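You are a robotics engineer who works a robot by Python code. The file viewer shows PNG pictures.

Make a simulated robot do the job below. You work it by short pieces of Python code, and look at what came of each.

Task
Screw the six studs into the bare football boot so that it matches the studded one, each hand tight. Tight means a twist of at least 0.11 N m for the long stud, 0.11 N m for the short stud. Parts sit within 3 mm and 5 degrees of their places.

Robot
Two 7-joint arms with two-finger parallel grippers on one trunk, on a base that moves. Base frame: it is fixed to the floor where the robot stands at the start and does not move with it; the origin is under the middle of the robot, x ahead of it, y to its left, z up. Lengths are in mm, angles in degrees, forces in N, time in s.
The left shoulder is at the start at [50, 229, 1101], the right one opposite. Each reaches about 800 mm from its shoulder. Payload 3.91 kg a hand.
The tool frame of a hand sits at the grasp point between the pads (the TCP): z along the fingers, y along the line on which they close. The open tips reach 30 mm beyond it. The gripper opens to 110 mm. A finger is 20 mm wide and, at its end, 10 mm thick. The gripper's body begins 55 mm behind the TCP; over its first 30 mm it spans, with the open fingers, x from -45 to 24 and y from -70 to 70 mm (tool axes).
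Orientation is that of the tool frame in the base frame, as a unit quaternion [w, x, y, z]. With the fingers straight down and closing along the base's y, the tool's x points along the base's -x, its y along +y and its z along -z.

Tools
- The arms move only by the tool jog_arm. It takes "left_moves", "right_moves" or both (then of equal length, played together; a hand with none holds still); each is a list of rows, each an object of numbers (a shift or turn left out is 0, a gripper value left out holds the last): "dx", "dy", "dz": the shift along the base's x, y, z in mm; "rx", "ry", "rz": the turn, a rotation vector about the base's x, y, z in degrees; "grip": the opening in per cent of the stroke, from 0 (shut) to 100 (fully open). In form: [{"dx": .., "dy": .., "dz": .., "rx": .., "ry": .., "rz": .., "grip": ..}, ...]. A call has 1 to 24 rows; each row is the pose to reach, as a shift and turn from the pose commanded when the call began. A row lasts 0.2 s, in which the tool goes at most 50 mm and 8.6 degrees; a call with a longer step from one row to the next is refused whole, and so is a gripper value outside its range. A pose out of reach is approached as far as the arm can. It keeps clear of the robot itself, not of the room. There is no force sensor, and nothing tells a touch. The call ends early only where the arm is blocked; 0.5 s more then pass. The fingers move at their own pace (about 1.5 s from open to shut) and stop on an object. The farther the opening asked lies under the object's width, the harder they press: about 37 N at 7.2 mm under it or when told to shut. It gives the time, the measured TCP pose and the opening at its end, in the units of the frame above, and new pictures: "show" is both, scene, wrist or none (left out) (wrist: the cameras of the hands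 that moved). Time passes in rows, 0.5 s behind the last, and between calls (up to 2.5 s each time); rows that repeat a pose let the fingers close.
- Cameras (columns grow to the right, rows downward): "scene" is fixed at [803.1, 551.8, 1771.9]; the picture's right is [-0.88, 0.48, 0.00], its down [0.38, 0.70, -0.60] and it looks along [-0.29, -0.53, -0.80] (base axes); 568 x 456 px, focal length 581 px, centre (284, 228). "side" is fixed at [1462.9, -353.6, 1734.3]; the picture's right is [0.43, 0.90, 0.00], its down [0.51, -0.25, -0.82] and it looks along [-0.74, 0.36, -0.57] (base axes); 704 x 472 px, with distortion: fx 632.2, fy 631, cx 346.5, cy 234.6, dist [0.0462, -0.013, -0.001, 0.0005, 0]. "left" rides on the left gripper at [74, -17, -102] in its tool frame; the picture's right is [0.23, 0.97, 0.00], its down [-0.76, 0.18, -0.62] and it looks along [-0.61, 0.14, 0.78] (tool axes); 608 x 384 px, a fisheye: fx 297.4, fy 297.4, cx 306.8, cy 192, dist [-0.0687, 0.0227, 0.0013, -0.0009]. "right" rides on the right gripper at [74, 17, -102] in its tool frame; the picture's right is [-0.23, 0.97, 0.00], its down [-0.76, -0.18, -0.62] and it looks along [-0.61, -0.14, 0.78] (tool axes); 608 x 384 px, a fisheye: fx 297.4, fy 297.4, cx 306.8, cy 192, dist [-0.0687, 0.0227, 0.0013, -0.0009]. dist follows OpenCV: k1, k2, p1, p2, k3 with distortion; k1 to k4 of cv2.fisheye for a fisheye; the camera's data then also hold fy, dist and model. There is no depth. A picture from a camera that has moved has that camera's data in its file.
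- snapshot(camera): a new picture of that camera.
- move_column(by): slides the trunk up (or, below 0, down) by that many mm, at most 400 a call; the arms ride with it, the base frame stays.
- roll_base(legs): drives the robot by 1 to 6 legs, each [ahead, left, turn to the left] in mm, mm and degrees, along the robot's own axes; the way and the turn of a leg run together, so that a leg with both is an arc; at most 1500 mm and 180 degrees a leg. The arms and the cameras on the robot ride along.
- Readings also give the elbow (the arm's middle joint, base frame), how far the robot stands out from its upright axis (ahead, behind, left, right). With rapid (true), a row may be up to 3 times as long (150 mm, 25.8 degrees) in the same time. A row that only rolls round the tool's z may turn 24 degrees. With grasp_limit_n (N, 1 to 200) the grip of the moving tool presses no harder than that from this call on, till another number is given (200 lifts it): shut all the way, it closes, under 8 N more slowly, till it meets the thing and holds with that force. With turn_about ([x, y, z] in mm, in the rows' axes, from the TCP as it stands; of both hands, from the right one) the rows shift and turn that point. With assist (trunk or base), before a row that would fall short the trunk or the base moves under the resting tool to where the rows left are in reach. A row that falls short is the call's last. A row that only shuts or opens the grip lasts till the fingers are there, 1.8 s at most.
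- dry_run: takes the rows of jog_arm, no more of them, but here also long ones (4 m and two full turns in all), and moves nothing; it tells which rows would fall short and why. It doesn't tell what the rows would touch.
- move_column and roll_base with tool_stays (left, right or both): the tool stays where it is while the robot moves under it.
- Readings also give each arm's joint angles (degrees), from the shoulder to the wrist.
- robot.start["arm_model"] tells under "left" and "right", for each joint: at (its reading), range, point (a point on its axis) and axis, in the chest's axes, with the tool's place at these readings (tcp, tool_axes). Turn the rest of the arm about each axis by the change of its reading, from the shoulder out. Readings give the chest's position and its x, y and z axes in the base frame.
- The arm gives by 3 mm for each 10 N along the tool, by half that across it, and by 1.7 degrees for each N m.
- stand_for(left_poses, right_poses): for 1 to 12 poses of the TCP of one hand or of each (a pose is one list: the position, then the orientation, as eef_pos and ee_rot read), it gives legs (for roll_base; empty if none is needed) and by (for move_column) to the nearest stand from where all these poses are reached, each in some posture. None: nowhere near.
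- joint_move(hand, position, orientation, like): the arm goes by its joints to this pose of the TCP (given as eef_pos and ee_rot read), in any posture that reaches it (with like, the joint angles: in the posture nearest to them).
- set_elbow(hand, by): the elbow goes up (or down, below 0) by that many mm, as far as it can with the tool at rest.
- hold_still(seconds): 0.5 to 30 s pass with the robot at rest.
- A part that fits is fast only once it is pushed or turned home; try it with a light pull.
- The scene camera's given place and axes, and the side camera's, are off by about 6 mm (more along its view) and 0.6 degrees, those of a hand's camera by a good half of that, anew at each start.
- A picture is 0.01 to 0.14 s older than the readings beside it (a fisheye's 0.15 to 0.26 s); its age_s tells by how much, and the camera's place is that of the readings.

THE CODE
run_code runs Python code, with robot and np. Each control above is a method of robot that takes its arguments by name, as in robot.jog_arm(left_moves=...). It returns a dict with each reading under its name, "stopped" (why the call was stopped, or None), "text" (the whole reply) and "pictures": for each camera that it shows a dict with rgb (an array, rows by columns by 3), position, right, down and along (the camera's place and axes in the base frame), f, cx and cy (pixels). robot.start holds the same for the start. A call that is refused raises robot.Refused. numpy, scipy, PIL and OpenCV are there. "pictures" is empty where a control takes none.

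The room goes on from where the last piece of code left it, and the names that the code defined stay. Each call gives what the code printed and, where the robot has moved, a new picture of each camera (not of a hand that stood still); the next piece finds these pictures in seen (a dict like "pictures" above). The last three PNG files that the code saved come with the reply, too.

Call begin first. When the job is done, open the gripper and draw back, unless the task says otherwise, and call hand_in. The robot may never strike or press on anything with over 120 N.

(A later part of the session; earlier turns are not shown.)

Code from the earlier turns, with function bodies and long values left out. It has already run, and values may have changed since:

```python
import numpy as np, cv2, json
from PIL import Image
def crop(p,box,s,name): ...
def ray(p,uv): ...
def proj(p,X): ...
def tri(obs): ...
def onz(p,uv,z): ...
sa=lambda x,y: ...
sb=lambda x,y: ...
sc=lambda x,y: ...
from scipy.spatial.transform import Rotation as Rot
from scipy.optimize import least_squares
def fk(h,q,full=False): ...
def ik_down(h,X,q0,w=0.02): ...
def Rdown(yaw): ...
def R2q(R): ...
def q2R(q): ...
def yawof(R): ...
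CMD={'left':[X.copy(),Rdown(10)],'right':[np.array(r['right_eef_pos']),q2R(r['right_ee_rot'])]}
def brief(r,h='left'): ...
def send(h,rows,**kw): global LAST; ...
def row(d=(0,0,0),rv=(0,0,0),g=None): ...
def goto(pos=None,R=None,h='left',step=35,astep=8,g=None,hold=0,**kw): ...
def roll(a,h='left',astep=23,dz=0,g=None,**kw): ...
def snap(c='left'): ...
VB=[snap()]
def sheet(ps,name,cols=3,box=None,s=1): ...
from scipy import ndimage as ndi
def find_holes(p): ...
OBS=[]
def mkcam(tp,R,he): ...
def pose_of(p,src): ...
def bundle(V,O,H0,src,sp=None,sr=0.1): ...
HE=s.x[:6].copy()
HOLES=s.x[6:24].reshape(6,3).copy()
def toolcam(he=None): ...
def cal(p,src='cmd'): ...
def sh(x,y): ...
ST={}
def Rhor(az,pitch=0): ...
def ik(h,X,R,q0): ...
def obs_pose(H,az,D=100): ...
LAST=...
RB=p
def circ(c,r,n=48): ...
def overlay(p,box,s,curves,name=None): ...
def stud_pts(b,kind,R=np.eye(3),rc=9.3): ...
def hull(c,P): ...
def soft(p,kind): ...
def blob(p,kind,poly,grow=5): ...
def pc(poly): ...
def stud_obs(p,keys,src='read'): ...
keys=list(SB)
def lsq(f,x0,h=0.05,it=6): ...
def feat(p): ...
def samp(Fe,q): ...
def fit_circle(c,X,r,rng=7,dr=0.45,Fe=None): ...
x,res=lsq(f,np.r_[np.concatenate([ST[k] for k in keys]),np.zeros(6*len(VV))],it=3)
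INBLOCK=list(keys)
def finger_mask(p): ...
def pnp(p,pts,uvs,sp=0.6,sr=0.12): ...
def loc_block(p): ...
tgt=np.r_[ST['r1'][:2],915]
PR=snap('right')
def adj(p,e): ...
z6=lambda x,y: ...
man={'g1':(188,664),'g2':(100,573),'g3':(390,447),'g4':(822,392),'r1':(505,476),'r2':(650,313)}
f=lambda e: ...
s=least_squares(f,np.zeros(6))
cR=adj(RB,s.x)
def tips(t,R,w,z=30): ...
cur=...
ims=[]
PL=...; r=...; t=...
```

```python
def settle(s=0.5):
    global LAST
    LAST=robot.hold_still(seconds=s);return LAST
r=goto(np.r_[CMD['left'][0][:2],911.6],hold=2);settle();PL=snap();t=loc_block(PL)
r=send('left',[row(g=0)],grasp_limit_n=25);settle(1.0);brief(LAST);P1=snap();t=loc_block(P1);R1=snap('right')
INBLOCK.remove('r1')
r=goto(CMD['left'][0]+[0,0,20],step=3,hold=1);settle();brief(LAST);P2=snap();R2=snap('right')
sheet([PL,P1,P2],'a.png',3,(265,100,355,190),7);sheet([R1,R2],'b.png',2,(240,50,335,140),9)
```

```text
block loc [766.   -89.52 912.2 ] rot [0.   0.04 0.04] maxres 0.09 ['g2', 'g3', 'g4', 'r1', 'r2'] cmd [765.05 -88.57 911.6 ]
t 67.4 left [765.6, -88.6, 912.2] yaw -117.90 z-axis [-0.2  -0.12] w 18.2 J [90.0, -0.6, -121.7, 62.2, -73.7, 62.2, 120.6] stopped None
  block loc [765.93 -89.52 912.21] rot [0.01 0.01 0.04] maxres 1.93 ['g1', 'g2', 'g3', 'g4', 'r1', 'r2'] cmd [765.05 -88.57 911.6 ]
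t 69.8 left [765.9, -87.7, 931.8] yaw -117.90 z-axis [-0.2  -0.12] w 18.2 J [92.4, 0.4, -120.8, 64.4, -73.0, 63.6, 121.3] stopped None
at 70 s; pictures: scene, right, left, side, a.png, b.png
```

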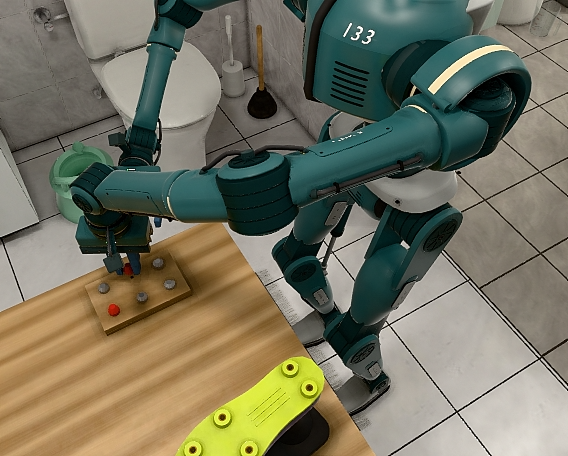

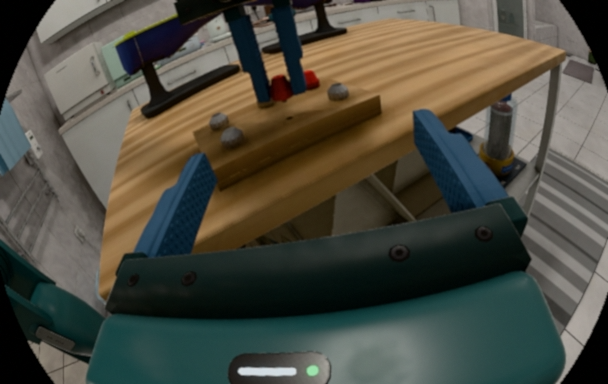

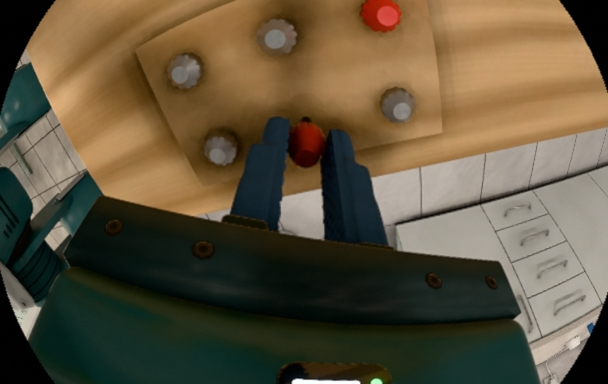

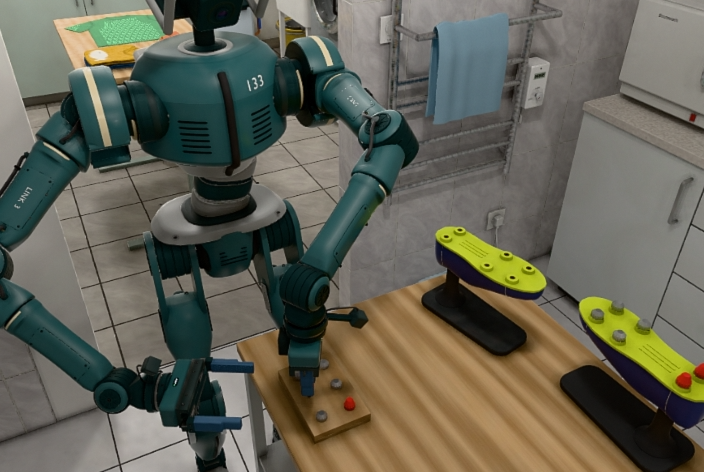

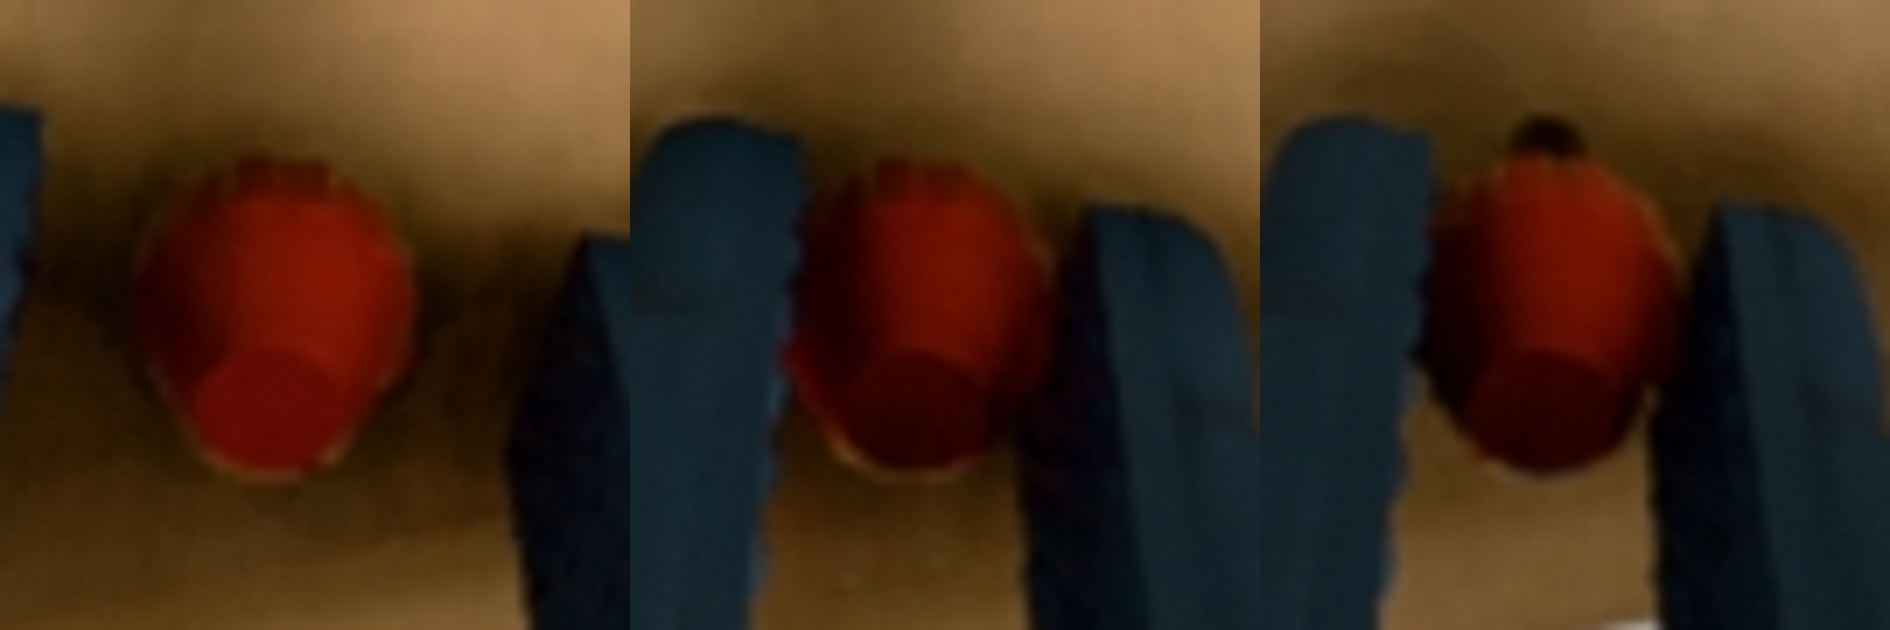

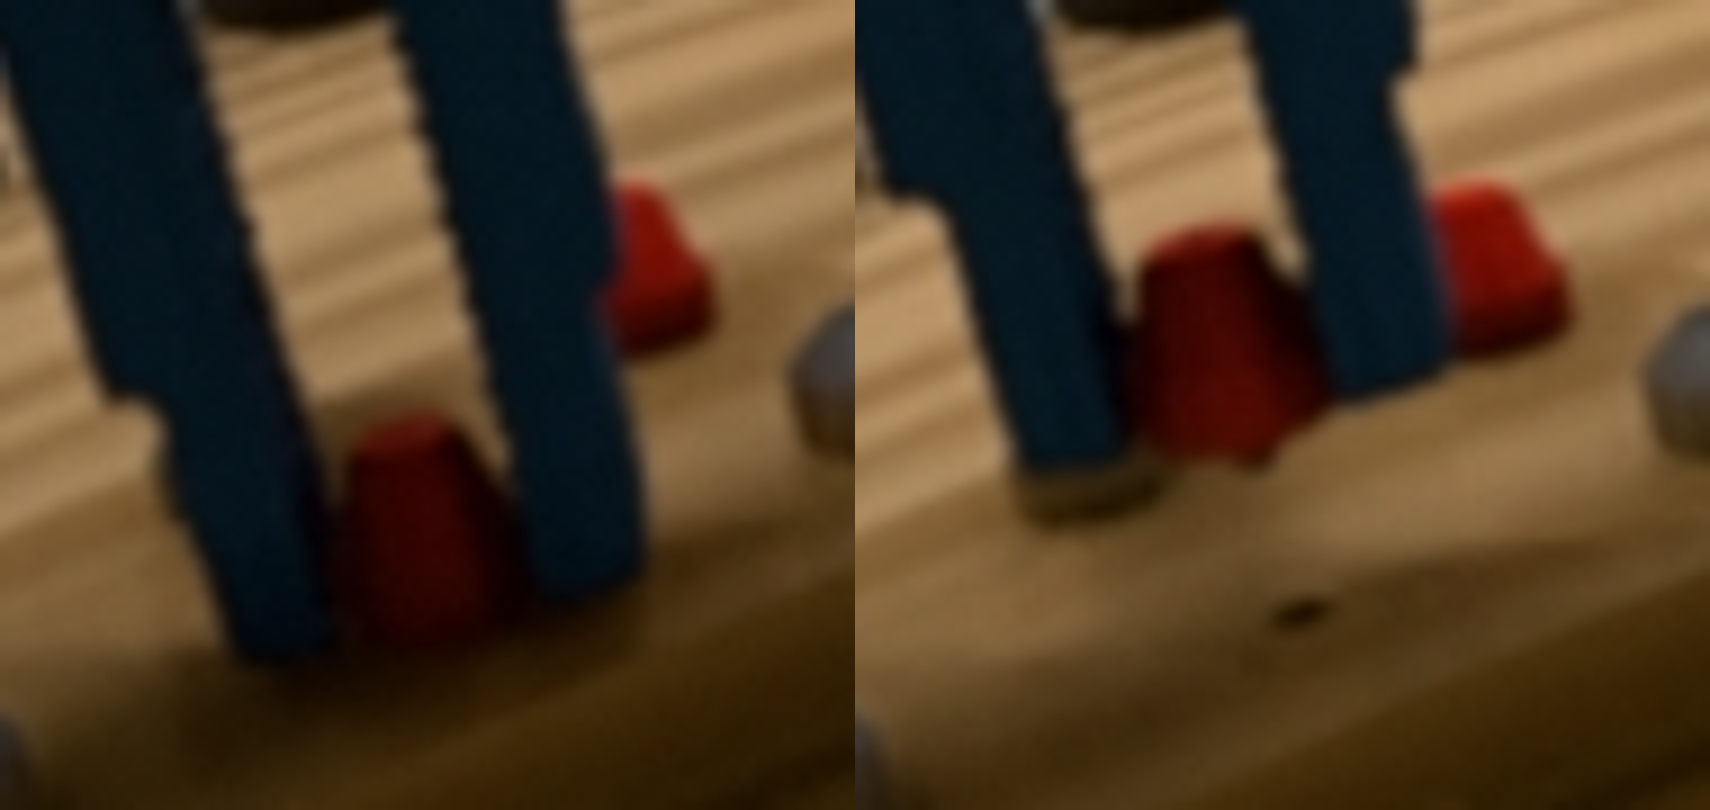

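```python
r=goto([755,-115,990],step=15,hold=1);settle();brief(LAST);Ra=snap('right');La=snap()
r=roll(-90);settle();brief(LAST);Rb=snap('right')
r=roll(-90);settle();brief(LAST);Rc=snap('right')
print(proj(cR,[755,-115,957]))
sheet([Ra,Rb,Rc],'a.png',3,(240,0,320,70),8)
```

```text
t 71.7 left [755.5, -115.5, 990.4] yaw -117.90 z-axis [-0.2  -0.12] w 18.2 J [98.3, -1.3, -117.3, 66.8, -70.2, 68.7, 124.3] stopped None
t 73.5 left [755.3, -115.6, 990.4] yaw 151.98 z-axis [ 0.11 -0.03] w 18.2 J [94.4, 0.5, -110.5, 67.0, -77.5, 73.0, 35.7] stopped None
t 75.2 left [755.1, -115.4, 989.5] yaw 62.01 z-axis [-0.06  0.1 ] w 18.2 J [91.4, 1.3, -106.8, 66.9, -81.9, 75.2, -53.7] stopped None
[[264.38  35.24]]
at 75 s; pictures: scene, left, side, a.png
```

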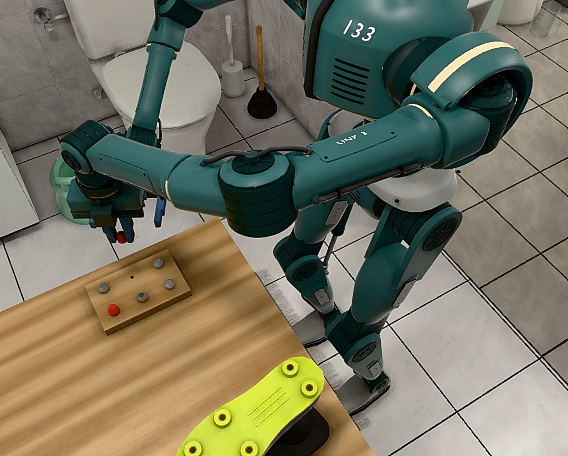

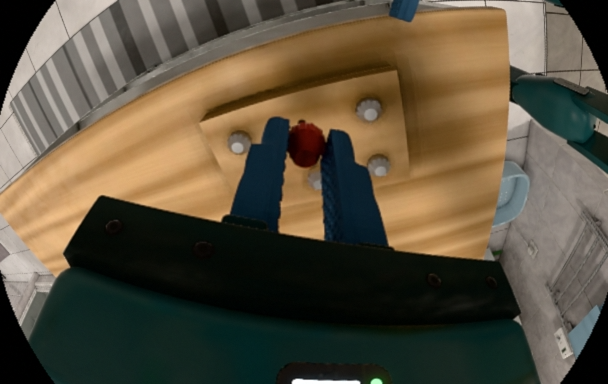

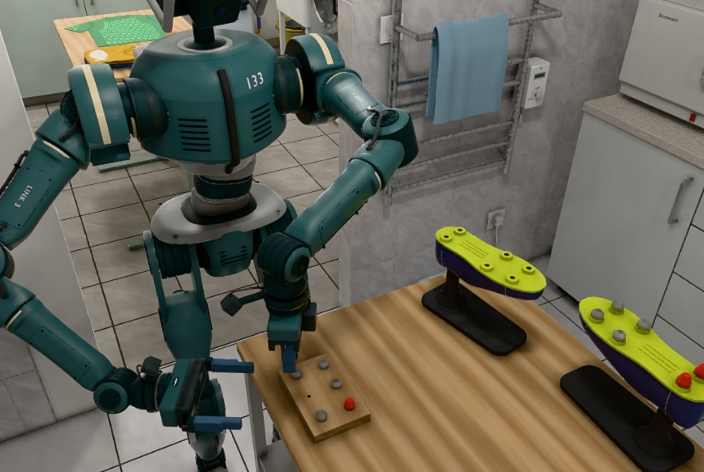

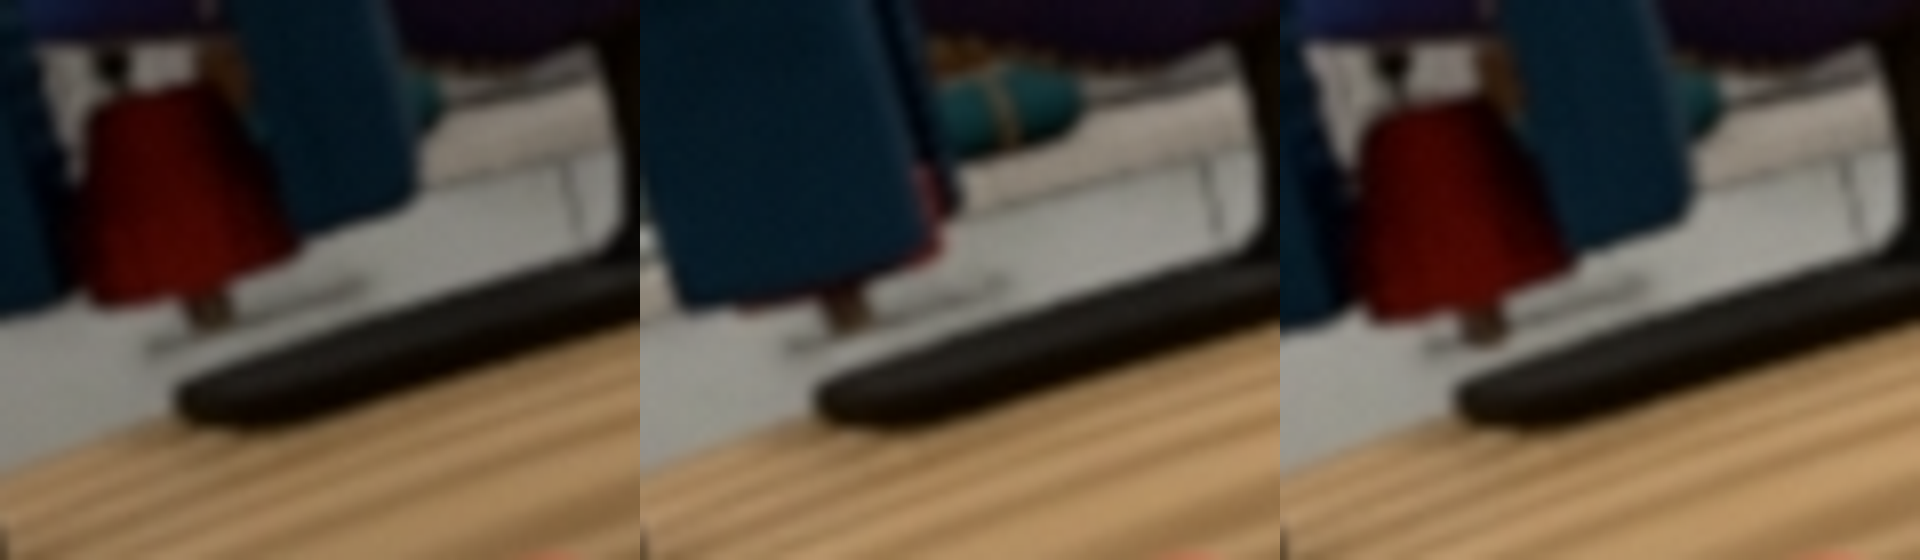

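```python
r=goto([755,-60,1110]);r=roll(150);r=goto([640,280,1110]);r=roll(72);r=goto(np.r_[HOLES[1][:2],1085],step=12,hold=2);settle();brief(LAST)
def dry(h,wps):
    p0,R0=CMD[h];rows=[row(np.array(p)-p0,np.degrees(Rot.from_matrix(R@R0.T).as_rotvec())) for p,R in wps]
    print(robot.dry_run(**{h+'_moves':rows})['text'])
Xo,Ro=obs_pose(HOLES[1],75,130)
dry('right',[([700,-215,1020],Rhor(62)),([640,20,1010],Rhor(70)),(Xo,Ro)])
```

```text
t 83.6 left [626.5, 296.0, 1084.1] yaw -76.19 z-axis [0.07 0.09] w 18.2 J [123.4, 78.7, -123.2, 115.9, -84.7, 87.0, 138.8] stopped None
every row is in reach
at 84 s; pictures: scene, left, side
```

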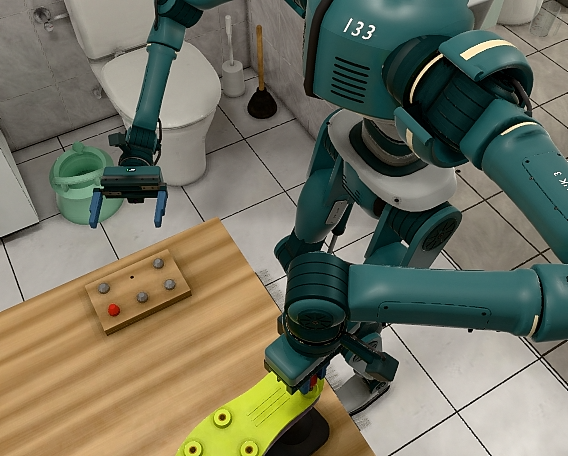

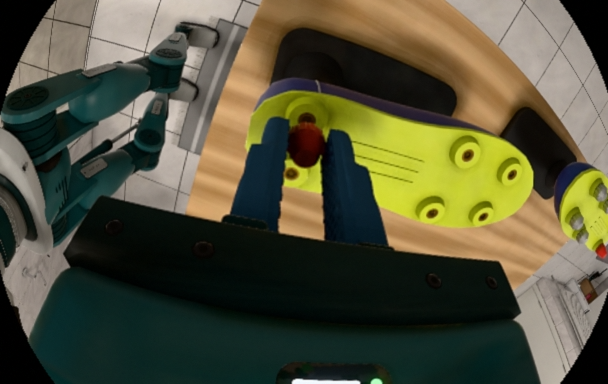

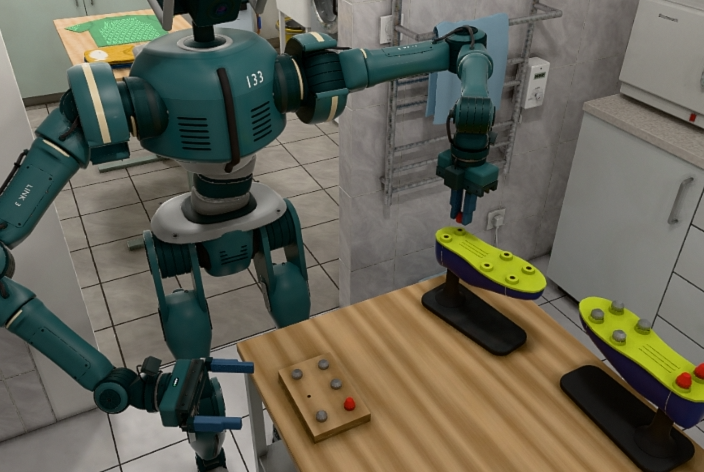

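```python
r=goto([700,-215,1030],Rhor(62),h='right',g=0,step=25);brief(r,'right');print(r['right_elbow'])
r=goto([640,20,1020],Rhor(70),h='right',step=25);brief(r,'right');print(r['right_elbow'])
r=goto(Xo+Ro@[10,0,-30],Ro,h='right',step=20,hold=1);brief(r,'right');print(r['right_elbow'],r['chest position']);brief(r)
```

```text
t 85.2 right [698.3, -215.0, 1030.8] yaw 30.88 z-axis [27.11 50.48] w 0.0 J [55.0, 64.6, -90.7, 109.0, -141.9, -27.2, 22.9] stopped None
[427.3, -579.8, 1164.8]
t 87.7 right [640.8, 21.1, 1020.2] yaw -145.05 z-axis [19.69 53.81] w 0.0 J [32.4, 27.7, -69.7, 108.5, -133.9, 3.8, -6.3] stopped None
[455.6, -434.2, 1014.3]
t 89.5 right [579.3, 143.8, 999.8] yaw 82.41 z-axis [15.  55.3] w 0.0 J [24.8, 6.5, -71.2, 97.2, -144.8, 8.5, -9.3] stopped None
[438.9, -322.8, 972.1] [251.3, -78.3, 1250.7]
t 89.5 left [626.4, 296.1, 1084.1] yaw -76.19 z-axis [0.07 0.09] w 18.2 J [123.7, 78.7, -123.0, 115.8, -84.4, 87.5, 138.8] stopped None
at 90 s; pictures: scene, right, side
```

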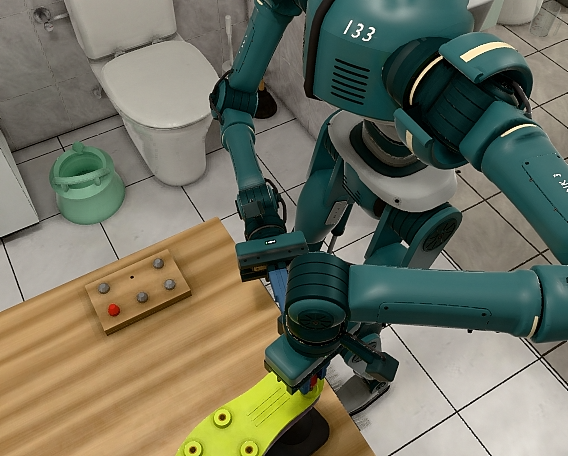

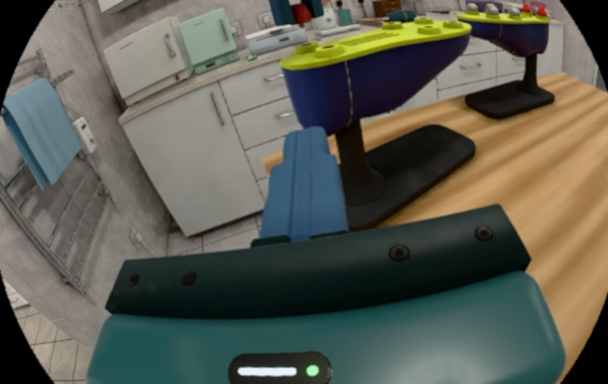

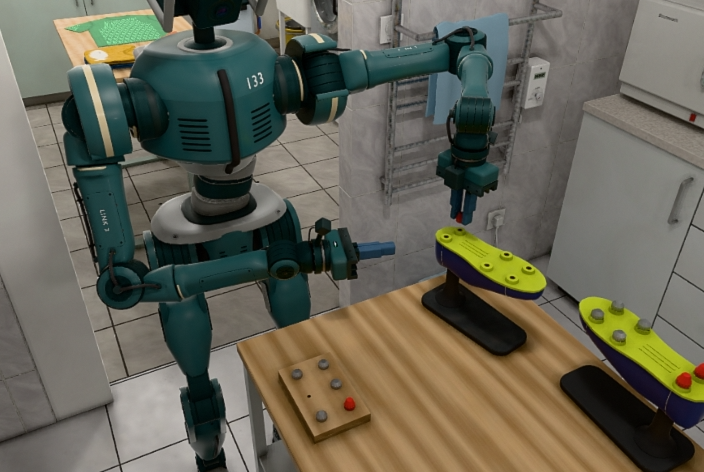

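```python
def obs_pose(H,az,D=215,up=28,pitch=6):
    R=Rhor(az,pitch);a=np.radians(az);C=H-D*np.array([np.cos(a),np.sin(a),0])+[0,0,up]
    return C-R@np.array([74,17,-102.]),R
Xo,Ro=obs_pose(HOLES[1],75,215);print(Xo,Xo+Ro@[0,0,32])
r=goto(Xo,Ro,h='right',step=12,hold=1);settle();brief(r,'right');print(r['right_elbow'])
FREE=[0,1,2,3,4,5]
def loc_boot(p,excl=(),verbose=True):
    c=cal(p,'read');d=find_holes(p);pr=proj(c,HOLES);pts=[];uvs=[];used=[]
    fm=ndi.binary_dilation(finger_mask(p),iterations=1)
    for j in FREE:
        if j in excl or len(d)==0: continue
        e=np.linalg.norm(d[:,:2]-pr[j],axis=1)
        if e.min()<7: pts.append(HOLES[j]);uvs.append(d[e.argmin(),:2]);used.append(j)
    if not used: print('  no holes');return (p['tp']+pose_of(p,'cam')[0])/2
    t,e,m=pnp(p,np.array(pts),np.array(uvs))
    if verbose: print('  boot loc',t,'rot',e,'maxres %.2f'%m,used,'cmd',p['cmd'][0])
    return t
PL=snap();t=loc_boot(PL,[1])
PR=snap('right');print(proj(PR,HOLES[1]))
def rview(p,X,hw=45,hh=32,s=8):
    u,v=proj(p,X)[0];M=cv2.getRotationMatrix2D((u,v),-RA,s);M[:,2]+=np.array([hw*s-u,hh*s-v])
    return cv2.warpAffine(p['rgb'],M,(2*hw*s,2*hh*s),flags=cv2.INTER_CUBIC)
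RA=12
Image.fromarray(rview(PR,HOLES[1]+[0,0,12],60,40,10)).save('a.png');crop(PL,(255,85,355,195),8,'b.png')
```

```text
[583.95 198.64 993.77] [592.18 229.38 997.11]
t 90.9 right [583.5, 198.5, 993.6] yaw 75.89 z-axis [15.04 54.95] w 0.0 J [28.2, -2.9, -76.3, 82.0, -143.0, -4.3, -10.3] stopped None
[453.1, -270.7, 982.4]
  boot loc [ 627.87  295.29 1084.04] rot [ 0.02  0.   -0.15] maxres 0.16 [2, 3, 4, 5] cmd [ 627.76  296.46 1085.  ]
[[321.68  59.87]]
at 91 s; pictures: scene, right, side, a.png, b.png
```

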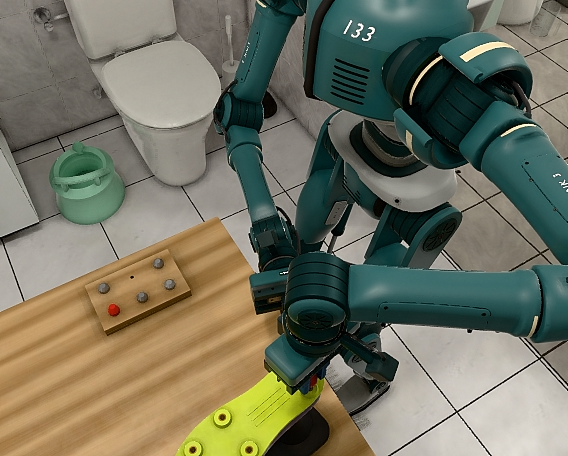

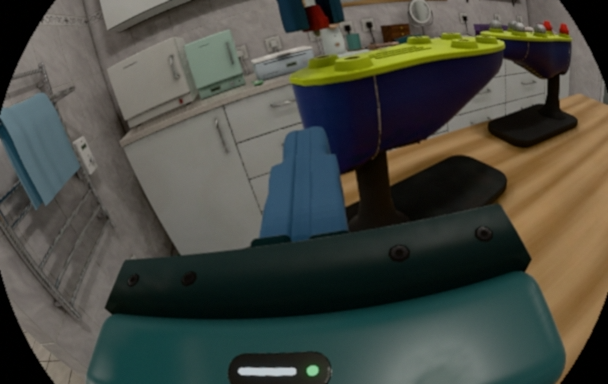

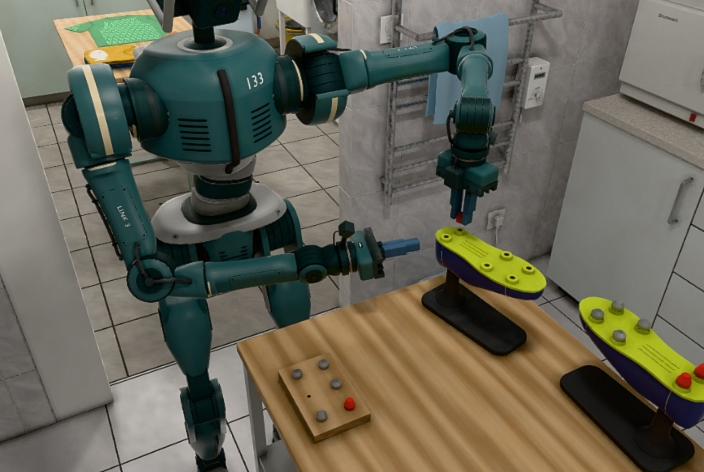

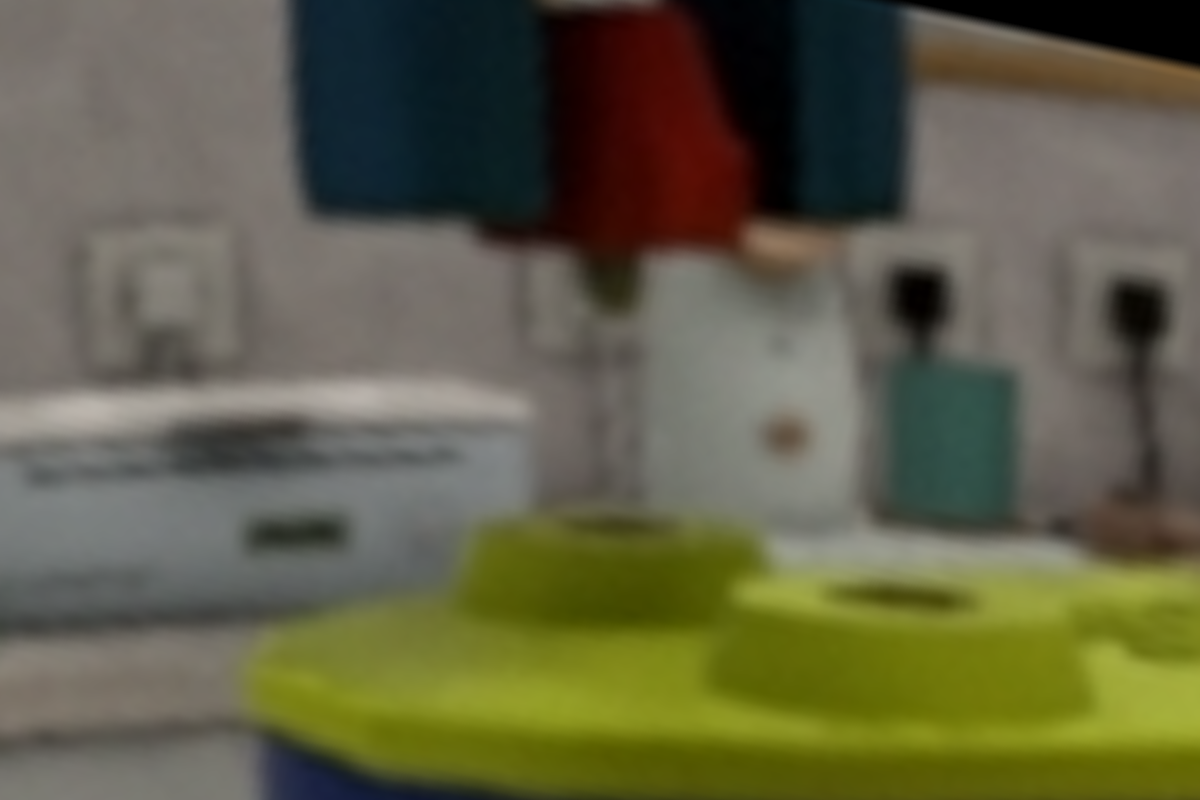

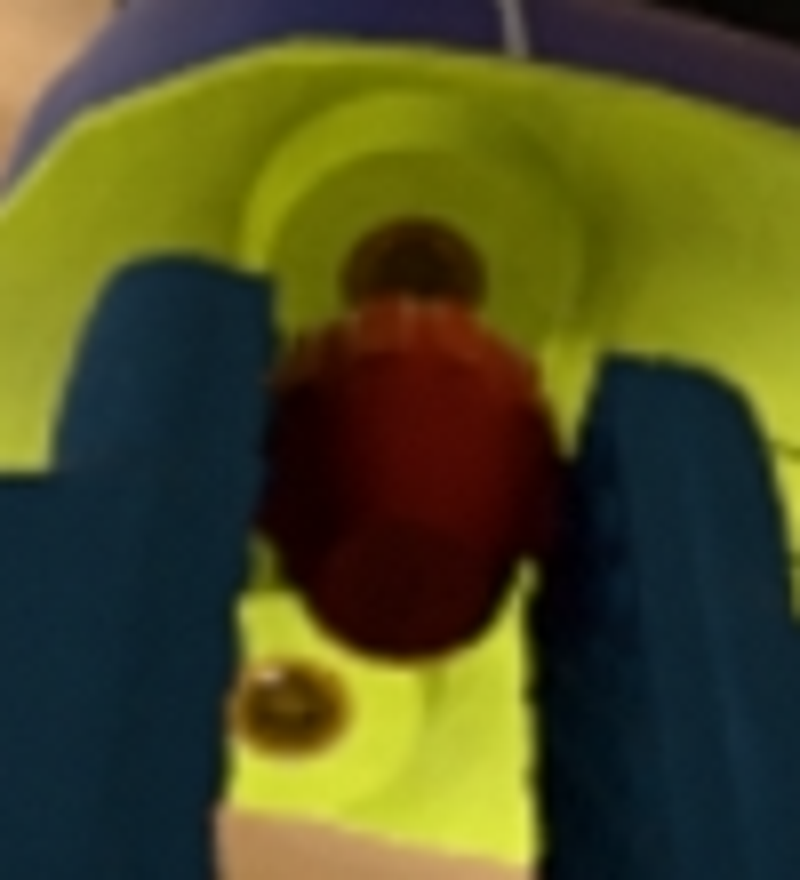

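```python
def ring_fit(c,X,occ,r=4.75,rng=4):
    im=c['rgb'].astype(float)+8;G=np.log(im[...,1])
    qi=proj(c,circ(X,r-0.5));qo=proj(c,circ(X,r+0.5));best=np.zeros(2)
    if qo[:,1].min()<2 or qo[:,0].min()<2 or qo[:,0].max()>605 or qo[:,1].max()>300: return None
    S_=lambda A,q:ndi.map_coordinates(A,[q[...,1],q[...,0]],order=1,mode='nearest')
    for R_,st in[(rng,0.5),(0.6,0.05)]:
        ok=(S_(occ,qo+best)<0.01)&(S_(occ,qi+best)<0.01)
        if ok.mean()<0.4: return None
        g=np.arange(-R_,R_+1e-6,st);D=np.stack(np.meshgrid(g,g),-1).reshape(-1,2)+best
        o=S_(np.exp(G),qo[ok][None]+D[:,None]);i=S_(np.exp(G),qi[ok][None]+D[:,None])
        sc_=(o-i).mean(1);best=D[sc_.argmax()]
    return proj(c,X)[0]+best,ok.mean(),sc_.max()
def occ_mask(p,held=None):
    im=p['rgb'].astype(float)+1
    m=finger_mask(p)|((im[...,0]>2.2*im[...,1])&(im[...,2]>0.2*im[...,1])&False)
    ys,xs=np.mgrid[:384,:608];m|=ys>192+(xs-100)*0.155
    if held:
        h=hull(toolcam(),stud_pts([0,0,34.5],held,np.diag([1,-1,-1.]),9.6));mm=np.zeros(m.shape,np.uint8);cv2.fillPoly(mm,[h.round().astype(np.int32)],1);m|=mm>0
    return ndi.binary_dilation(m,iterations=2).astype(float)
# check ring fit against the calibration views
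for i in(1,4,7):
    p=VB[i];c=cal(p,'read');occ=occ_mask(p)
    for ii,j,u,v in OBS:
        if ii==i:
            o=ring_fit(c,HOLES[j],occ)
            if o: print(i,j,(o[0]-[u,v]).round(2),round(o[1],2),end=' | ')
    print()
def loc_boot(p,held=None,excl=(),verbose=True):
    c=cal(p,'read');occ=occ_mask(p,held);pts=[];uvs=[];used=[]
    for j in FREE:
        if j in excl: continue
        o=ring_fit(c,HOLES[j],occ)
        if o and o[2]>12: pts.append(HOLES[j]);uvs.append(o[0]);used.append((j,round(float(o[1]),1)))
    if not used: print('  no holes');return (p['tp']+pose_of(p,'cam')[0])/2
    t,e,m=pnp(p,np.array(pts),np.array(uvs))
    if verbose: print('  boot loc',t,'rot',e,'maxres %.2f'%m,used,'cmd',p['cmd'][0])
    return t
t=loc_boot(PL,'r')
tgt=np.r_[HOLES[1][:2],1072.5]
r=goto(CMD['left'][0]+tgt-t,step=4,hold=1);settle(1);PL=snap();t=loc_boot(PL,'r');PR=snap('right')
Image.fromarray(rview(PR,HOLES[1]+[0,0,6],45,28,12)).save('a.png');crop(PL,(255,85,355,195),8,'b.png')
```

```text
1 1 [-0.07 -0.06] 1.0 | 1 2 [-0.06  0.01] 1.0 | 1 3 [0.03 0.06] 1.0 | 
4 4 [-0.2   0.14] 1.0 | 4 3 [ 0.08 -0.24] 1.0 | 4 2 [ 0.32 -0.1 ] 1.0 | 
7 1 [-0.12 -0.02] 1.0 | 7 0 [-0.09 -0.07] 1.0 | 7 3 [-0.04  0.19] 1.0 | 7 5 [-0.09  0.09] 1.0 | 7 2 [-0.1   0.06] 1.0 | 7 4 [0.04 0.14] 1.0 | 
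  boot loc [ 627.95  295.16 1083.93] rot [ 0.04  0.04 -0.12] maxres 0.24 [(0, 0.8), (1, 0.5), (2, 1.0), (3, 1.0), (4, 1.0), (5, 1.0)] cmd [ 627.76  296.46 1085.  ]
  boot loc [ 627.22  297.14 1073.24] rot [ 0.06 -0.06 -0.13] maxres 0.21 [(0, 0.7), (2, 1.0), (3, 1.0), (4, 1.0), (5, 1.0)] cmd [ 627.57  297.76 1073.57]
at 93 s; pictures: scene, left, side, a.png, b.png
```

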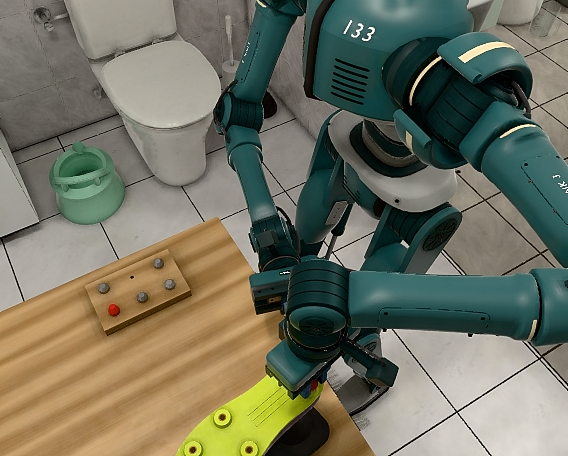

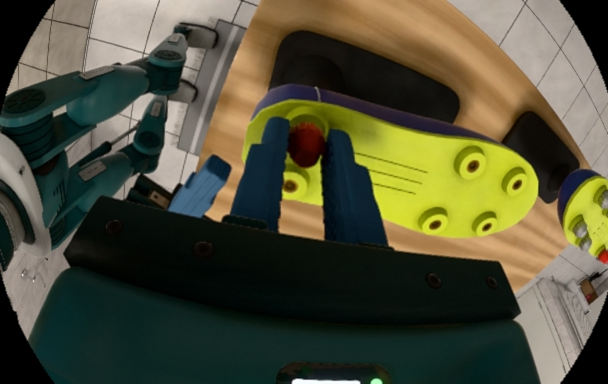

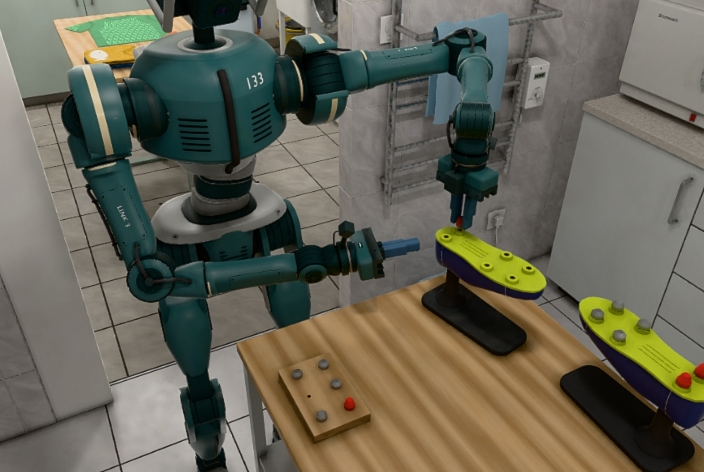

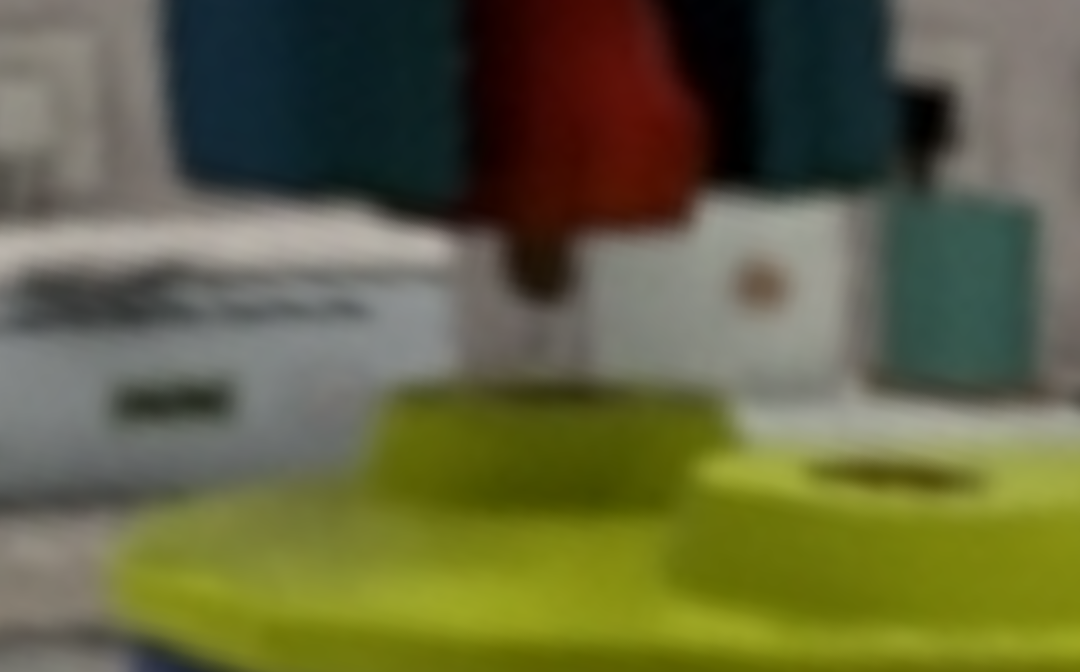

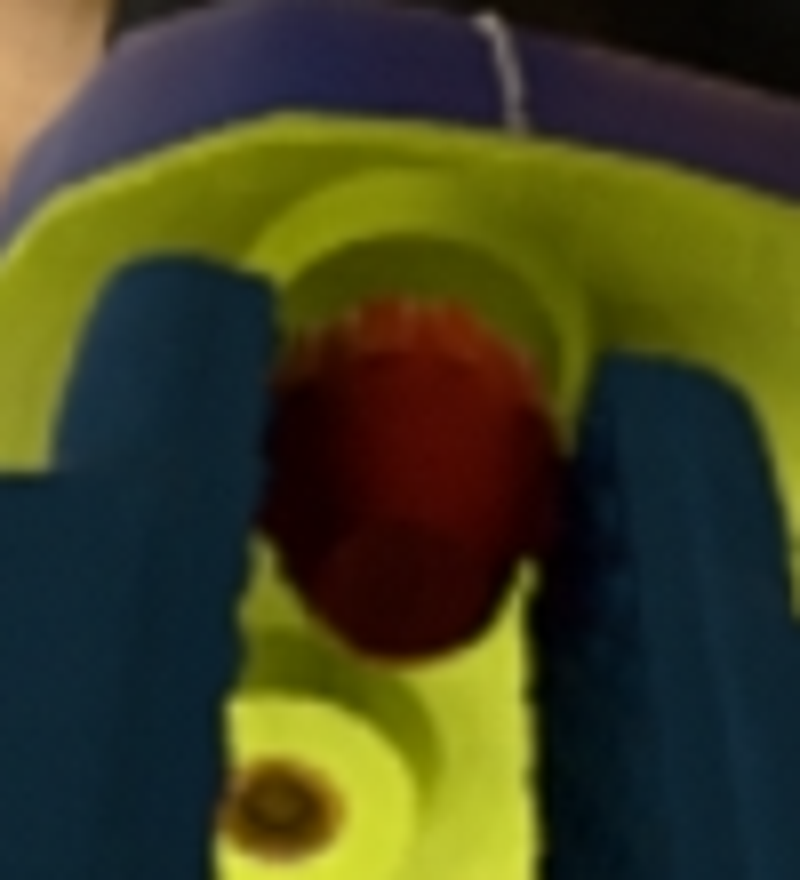

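```python
def look(j,held=None):
    settle(0.8);PL=snap();t=loc_boot(PL,held,verbose=False);PR=snap('right')
    print('  off',t-np.r_[HOLES[j][:2],0],'cmd',CMD['left'][0]-np.r_[HOLES[j][:2],0],'read z',LAST['left_eef_pos'][2],'w',LAST['left_gripper_width'],'yaw %.1f'%yawof(CMD['left'][1]),'J7',LAST['left_joint angles'][6])
    return t,PL,PR
def strip(j,items,name='a.png',cols=4):
    ims=[]
    for t,PL,PR in items:
        a=rview(PR,HOLES[j]+[0,0,6],30,22,8)
        b=np.array(Image.fromarray(PL['rgb']).crop((268,105,348,175)).resize((480,420),Image.BICUBIC))
        ims.append(np.vstack([a,b]))
    sheet(ims,name,min(cols,len(ims)))
L=[]
r=goto(CMD['left'][0]+np.r_[HOLES[1][:2],1069.5]-t,step=2,hold=1);L.append(look(1,'r'));t=L[-1][0]
if np.linalg.norm(t[:2]-HOLES[1][:2])>0.4:
    r=goto(CMD['left'][0]+np.r_[(HOLES[1][:2]-t[:2])*0.8,0],hold=1);L.append(look(1,'r'));t=L[-1][0]
for i in range(3):
    r=goto(CMD['left'][0]+[0,0,-1.5],step=0.75,hold=1);L.append(look(1,'r'));t=L[-1][0]
    if t[2]-CMD['left'][0][2]>1.8: break
strip(1,L[-4:])
```

```text
off [   0.38    0.35 1070.01] cmd [   0.34    0.62 1069.83] read z 1070.1 w 18.2 yaw -76.0 J7 138.6
  off [   0.39    0.39 1070.15] cmd [   0.04    0.33 1069.83] read z 1070.2 w 18.2 yaw -76.0 J7 138.6
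  off [   0.22    0.26 1068.27] cmd [   0.04    0.33 1068.33] read z 1069.4 w 18.2 yaw -76.0 J7 138.7
  off [   0.34    0.15 1066.98] cmd [   0.04    0.33 1066.83] read z 1066.3 w 18.2 yaw -76.0 J7 138.7
  off [   0.2    -0.23 1066.09] cmd [   0.04    0.33 1065.33] read z 1065.8 w 18.2 yaw -76.0 J7 138.7
at 101 s; pictures: scene, left, side, a.png
```

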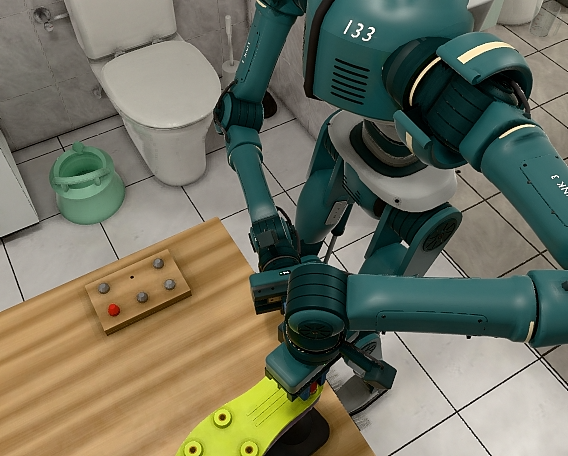

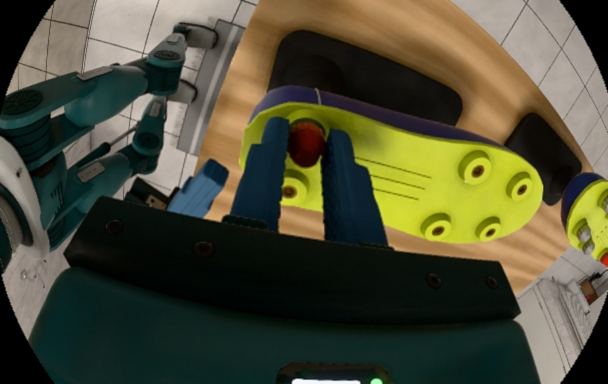

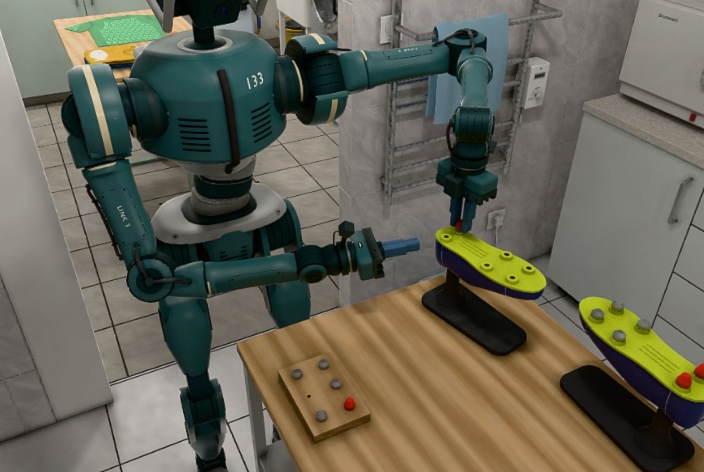

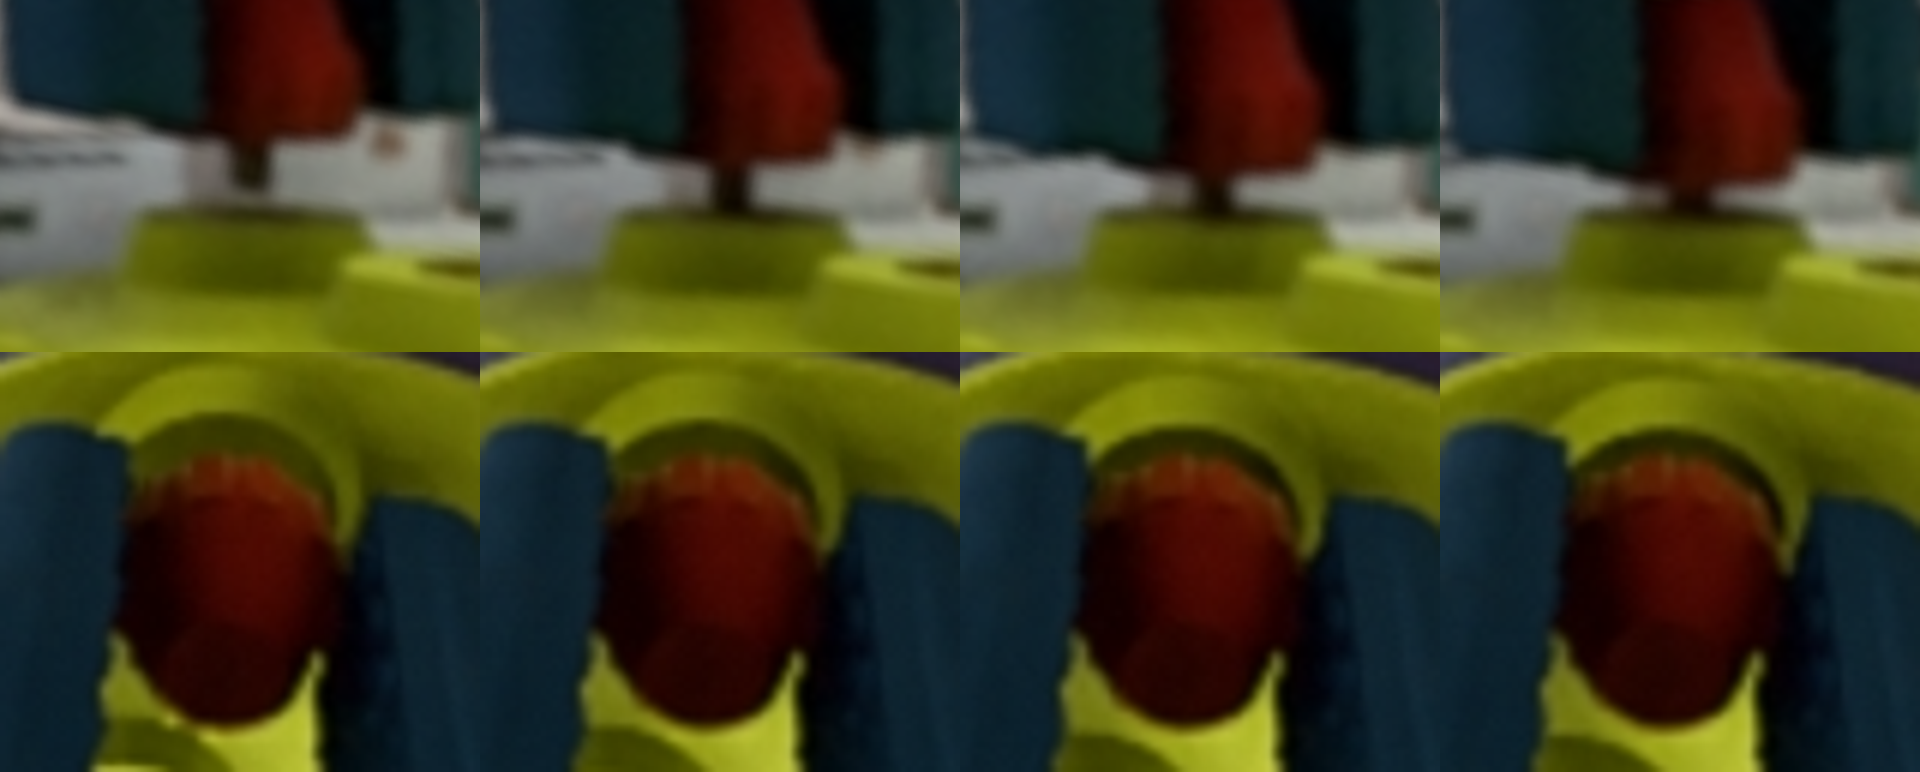

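```python
L=[]
r=goto(CMD['left'][0]+[0,0,-1.0],step=0.75,hold=1);L.append(look(1,'r'))
for i in range(3):
    r=roll(-100,astep=12,dz=-0.2);L.append(look(1,'r'))
    if r['stopped']: break
strip(1,L)
```

```text
off [   0.14   -0.19 1066.14] cmd [   0.04    0.33 1064.33] read z 1065.8 w 18.2 yaw -76.0 J7 138.7
  off [  -0.02   -0.3  1066.02] cmd [   0.04    0.33 1064.13] read z 1065.6 w 18.2 yaw -176.0 J7 38.9
  off [  -0.25   -0.09 1066.06] cmd [   0.04    0.33 1063.93] read z 1065.3 w 18.2 yaw 84.0 J7 -61.6
  off [   0.01    0.29 1065.94] cmd [   0.04    0.33 1063.73] read z 1065.8 w 18.2 yaw -16.0 J7 -161.3
at 111 s; pictures: scene, left, side, a.png
```

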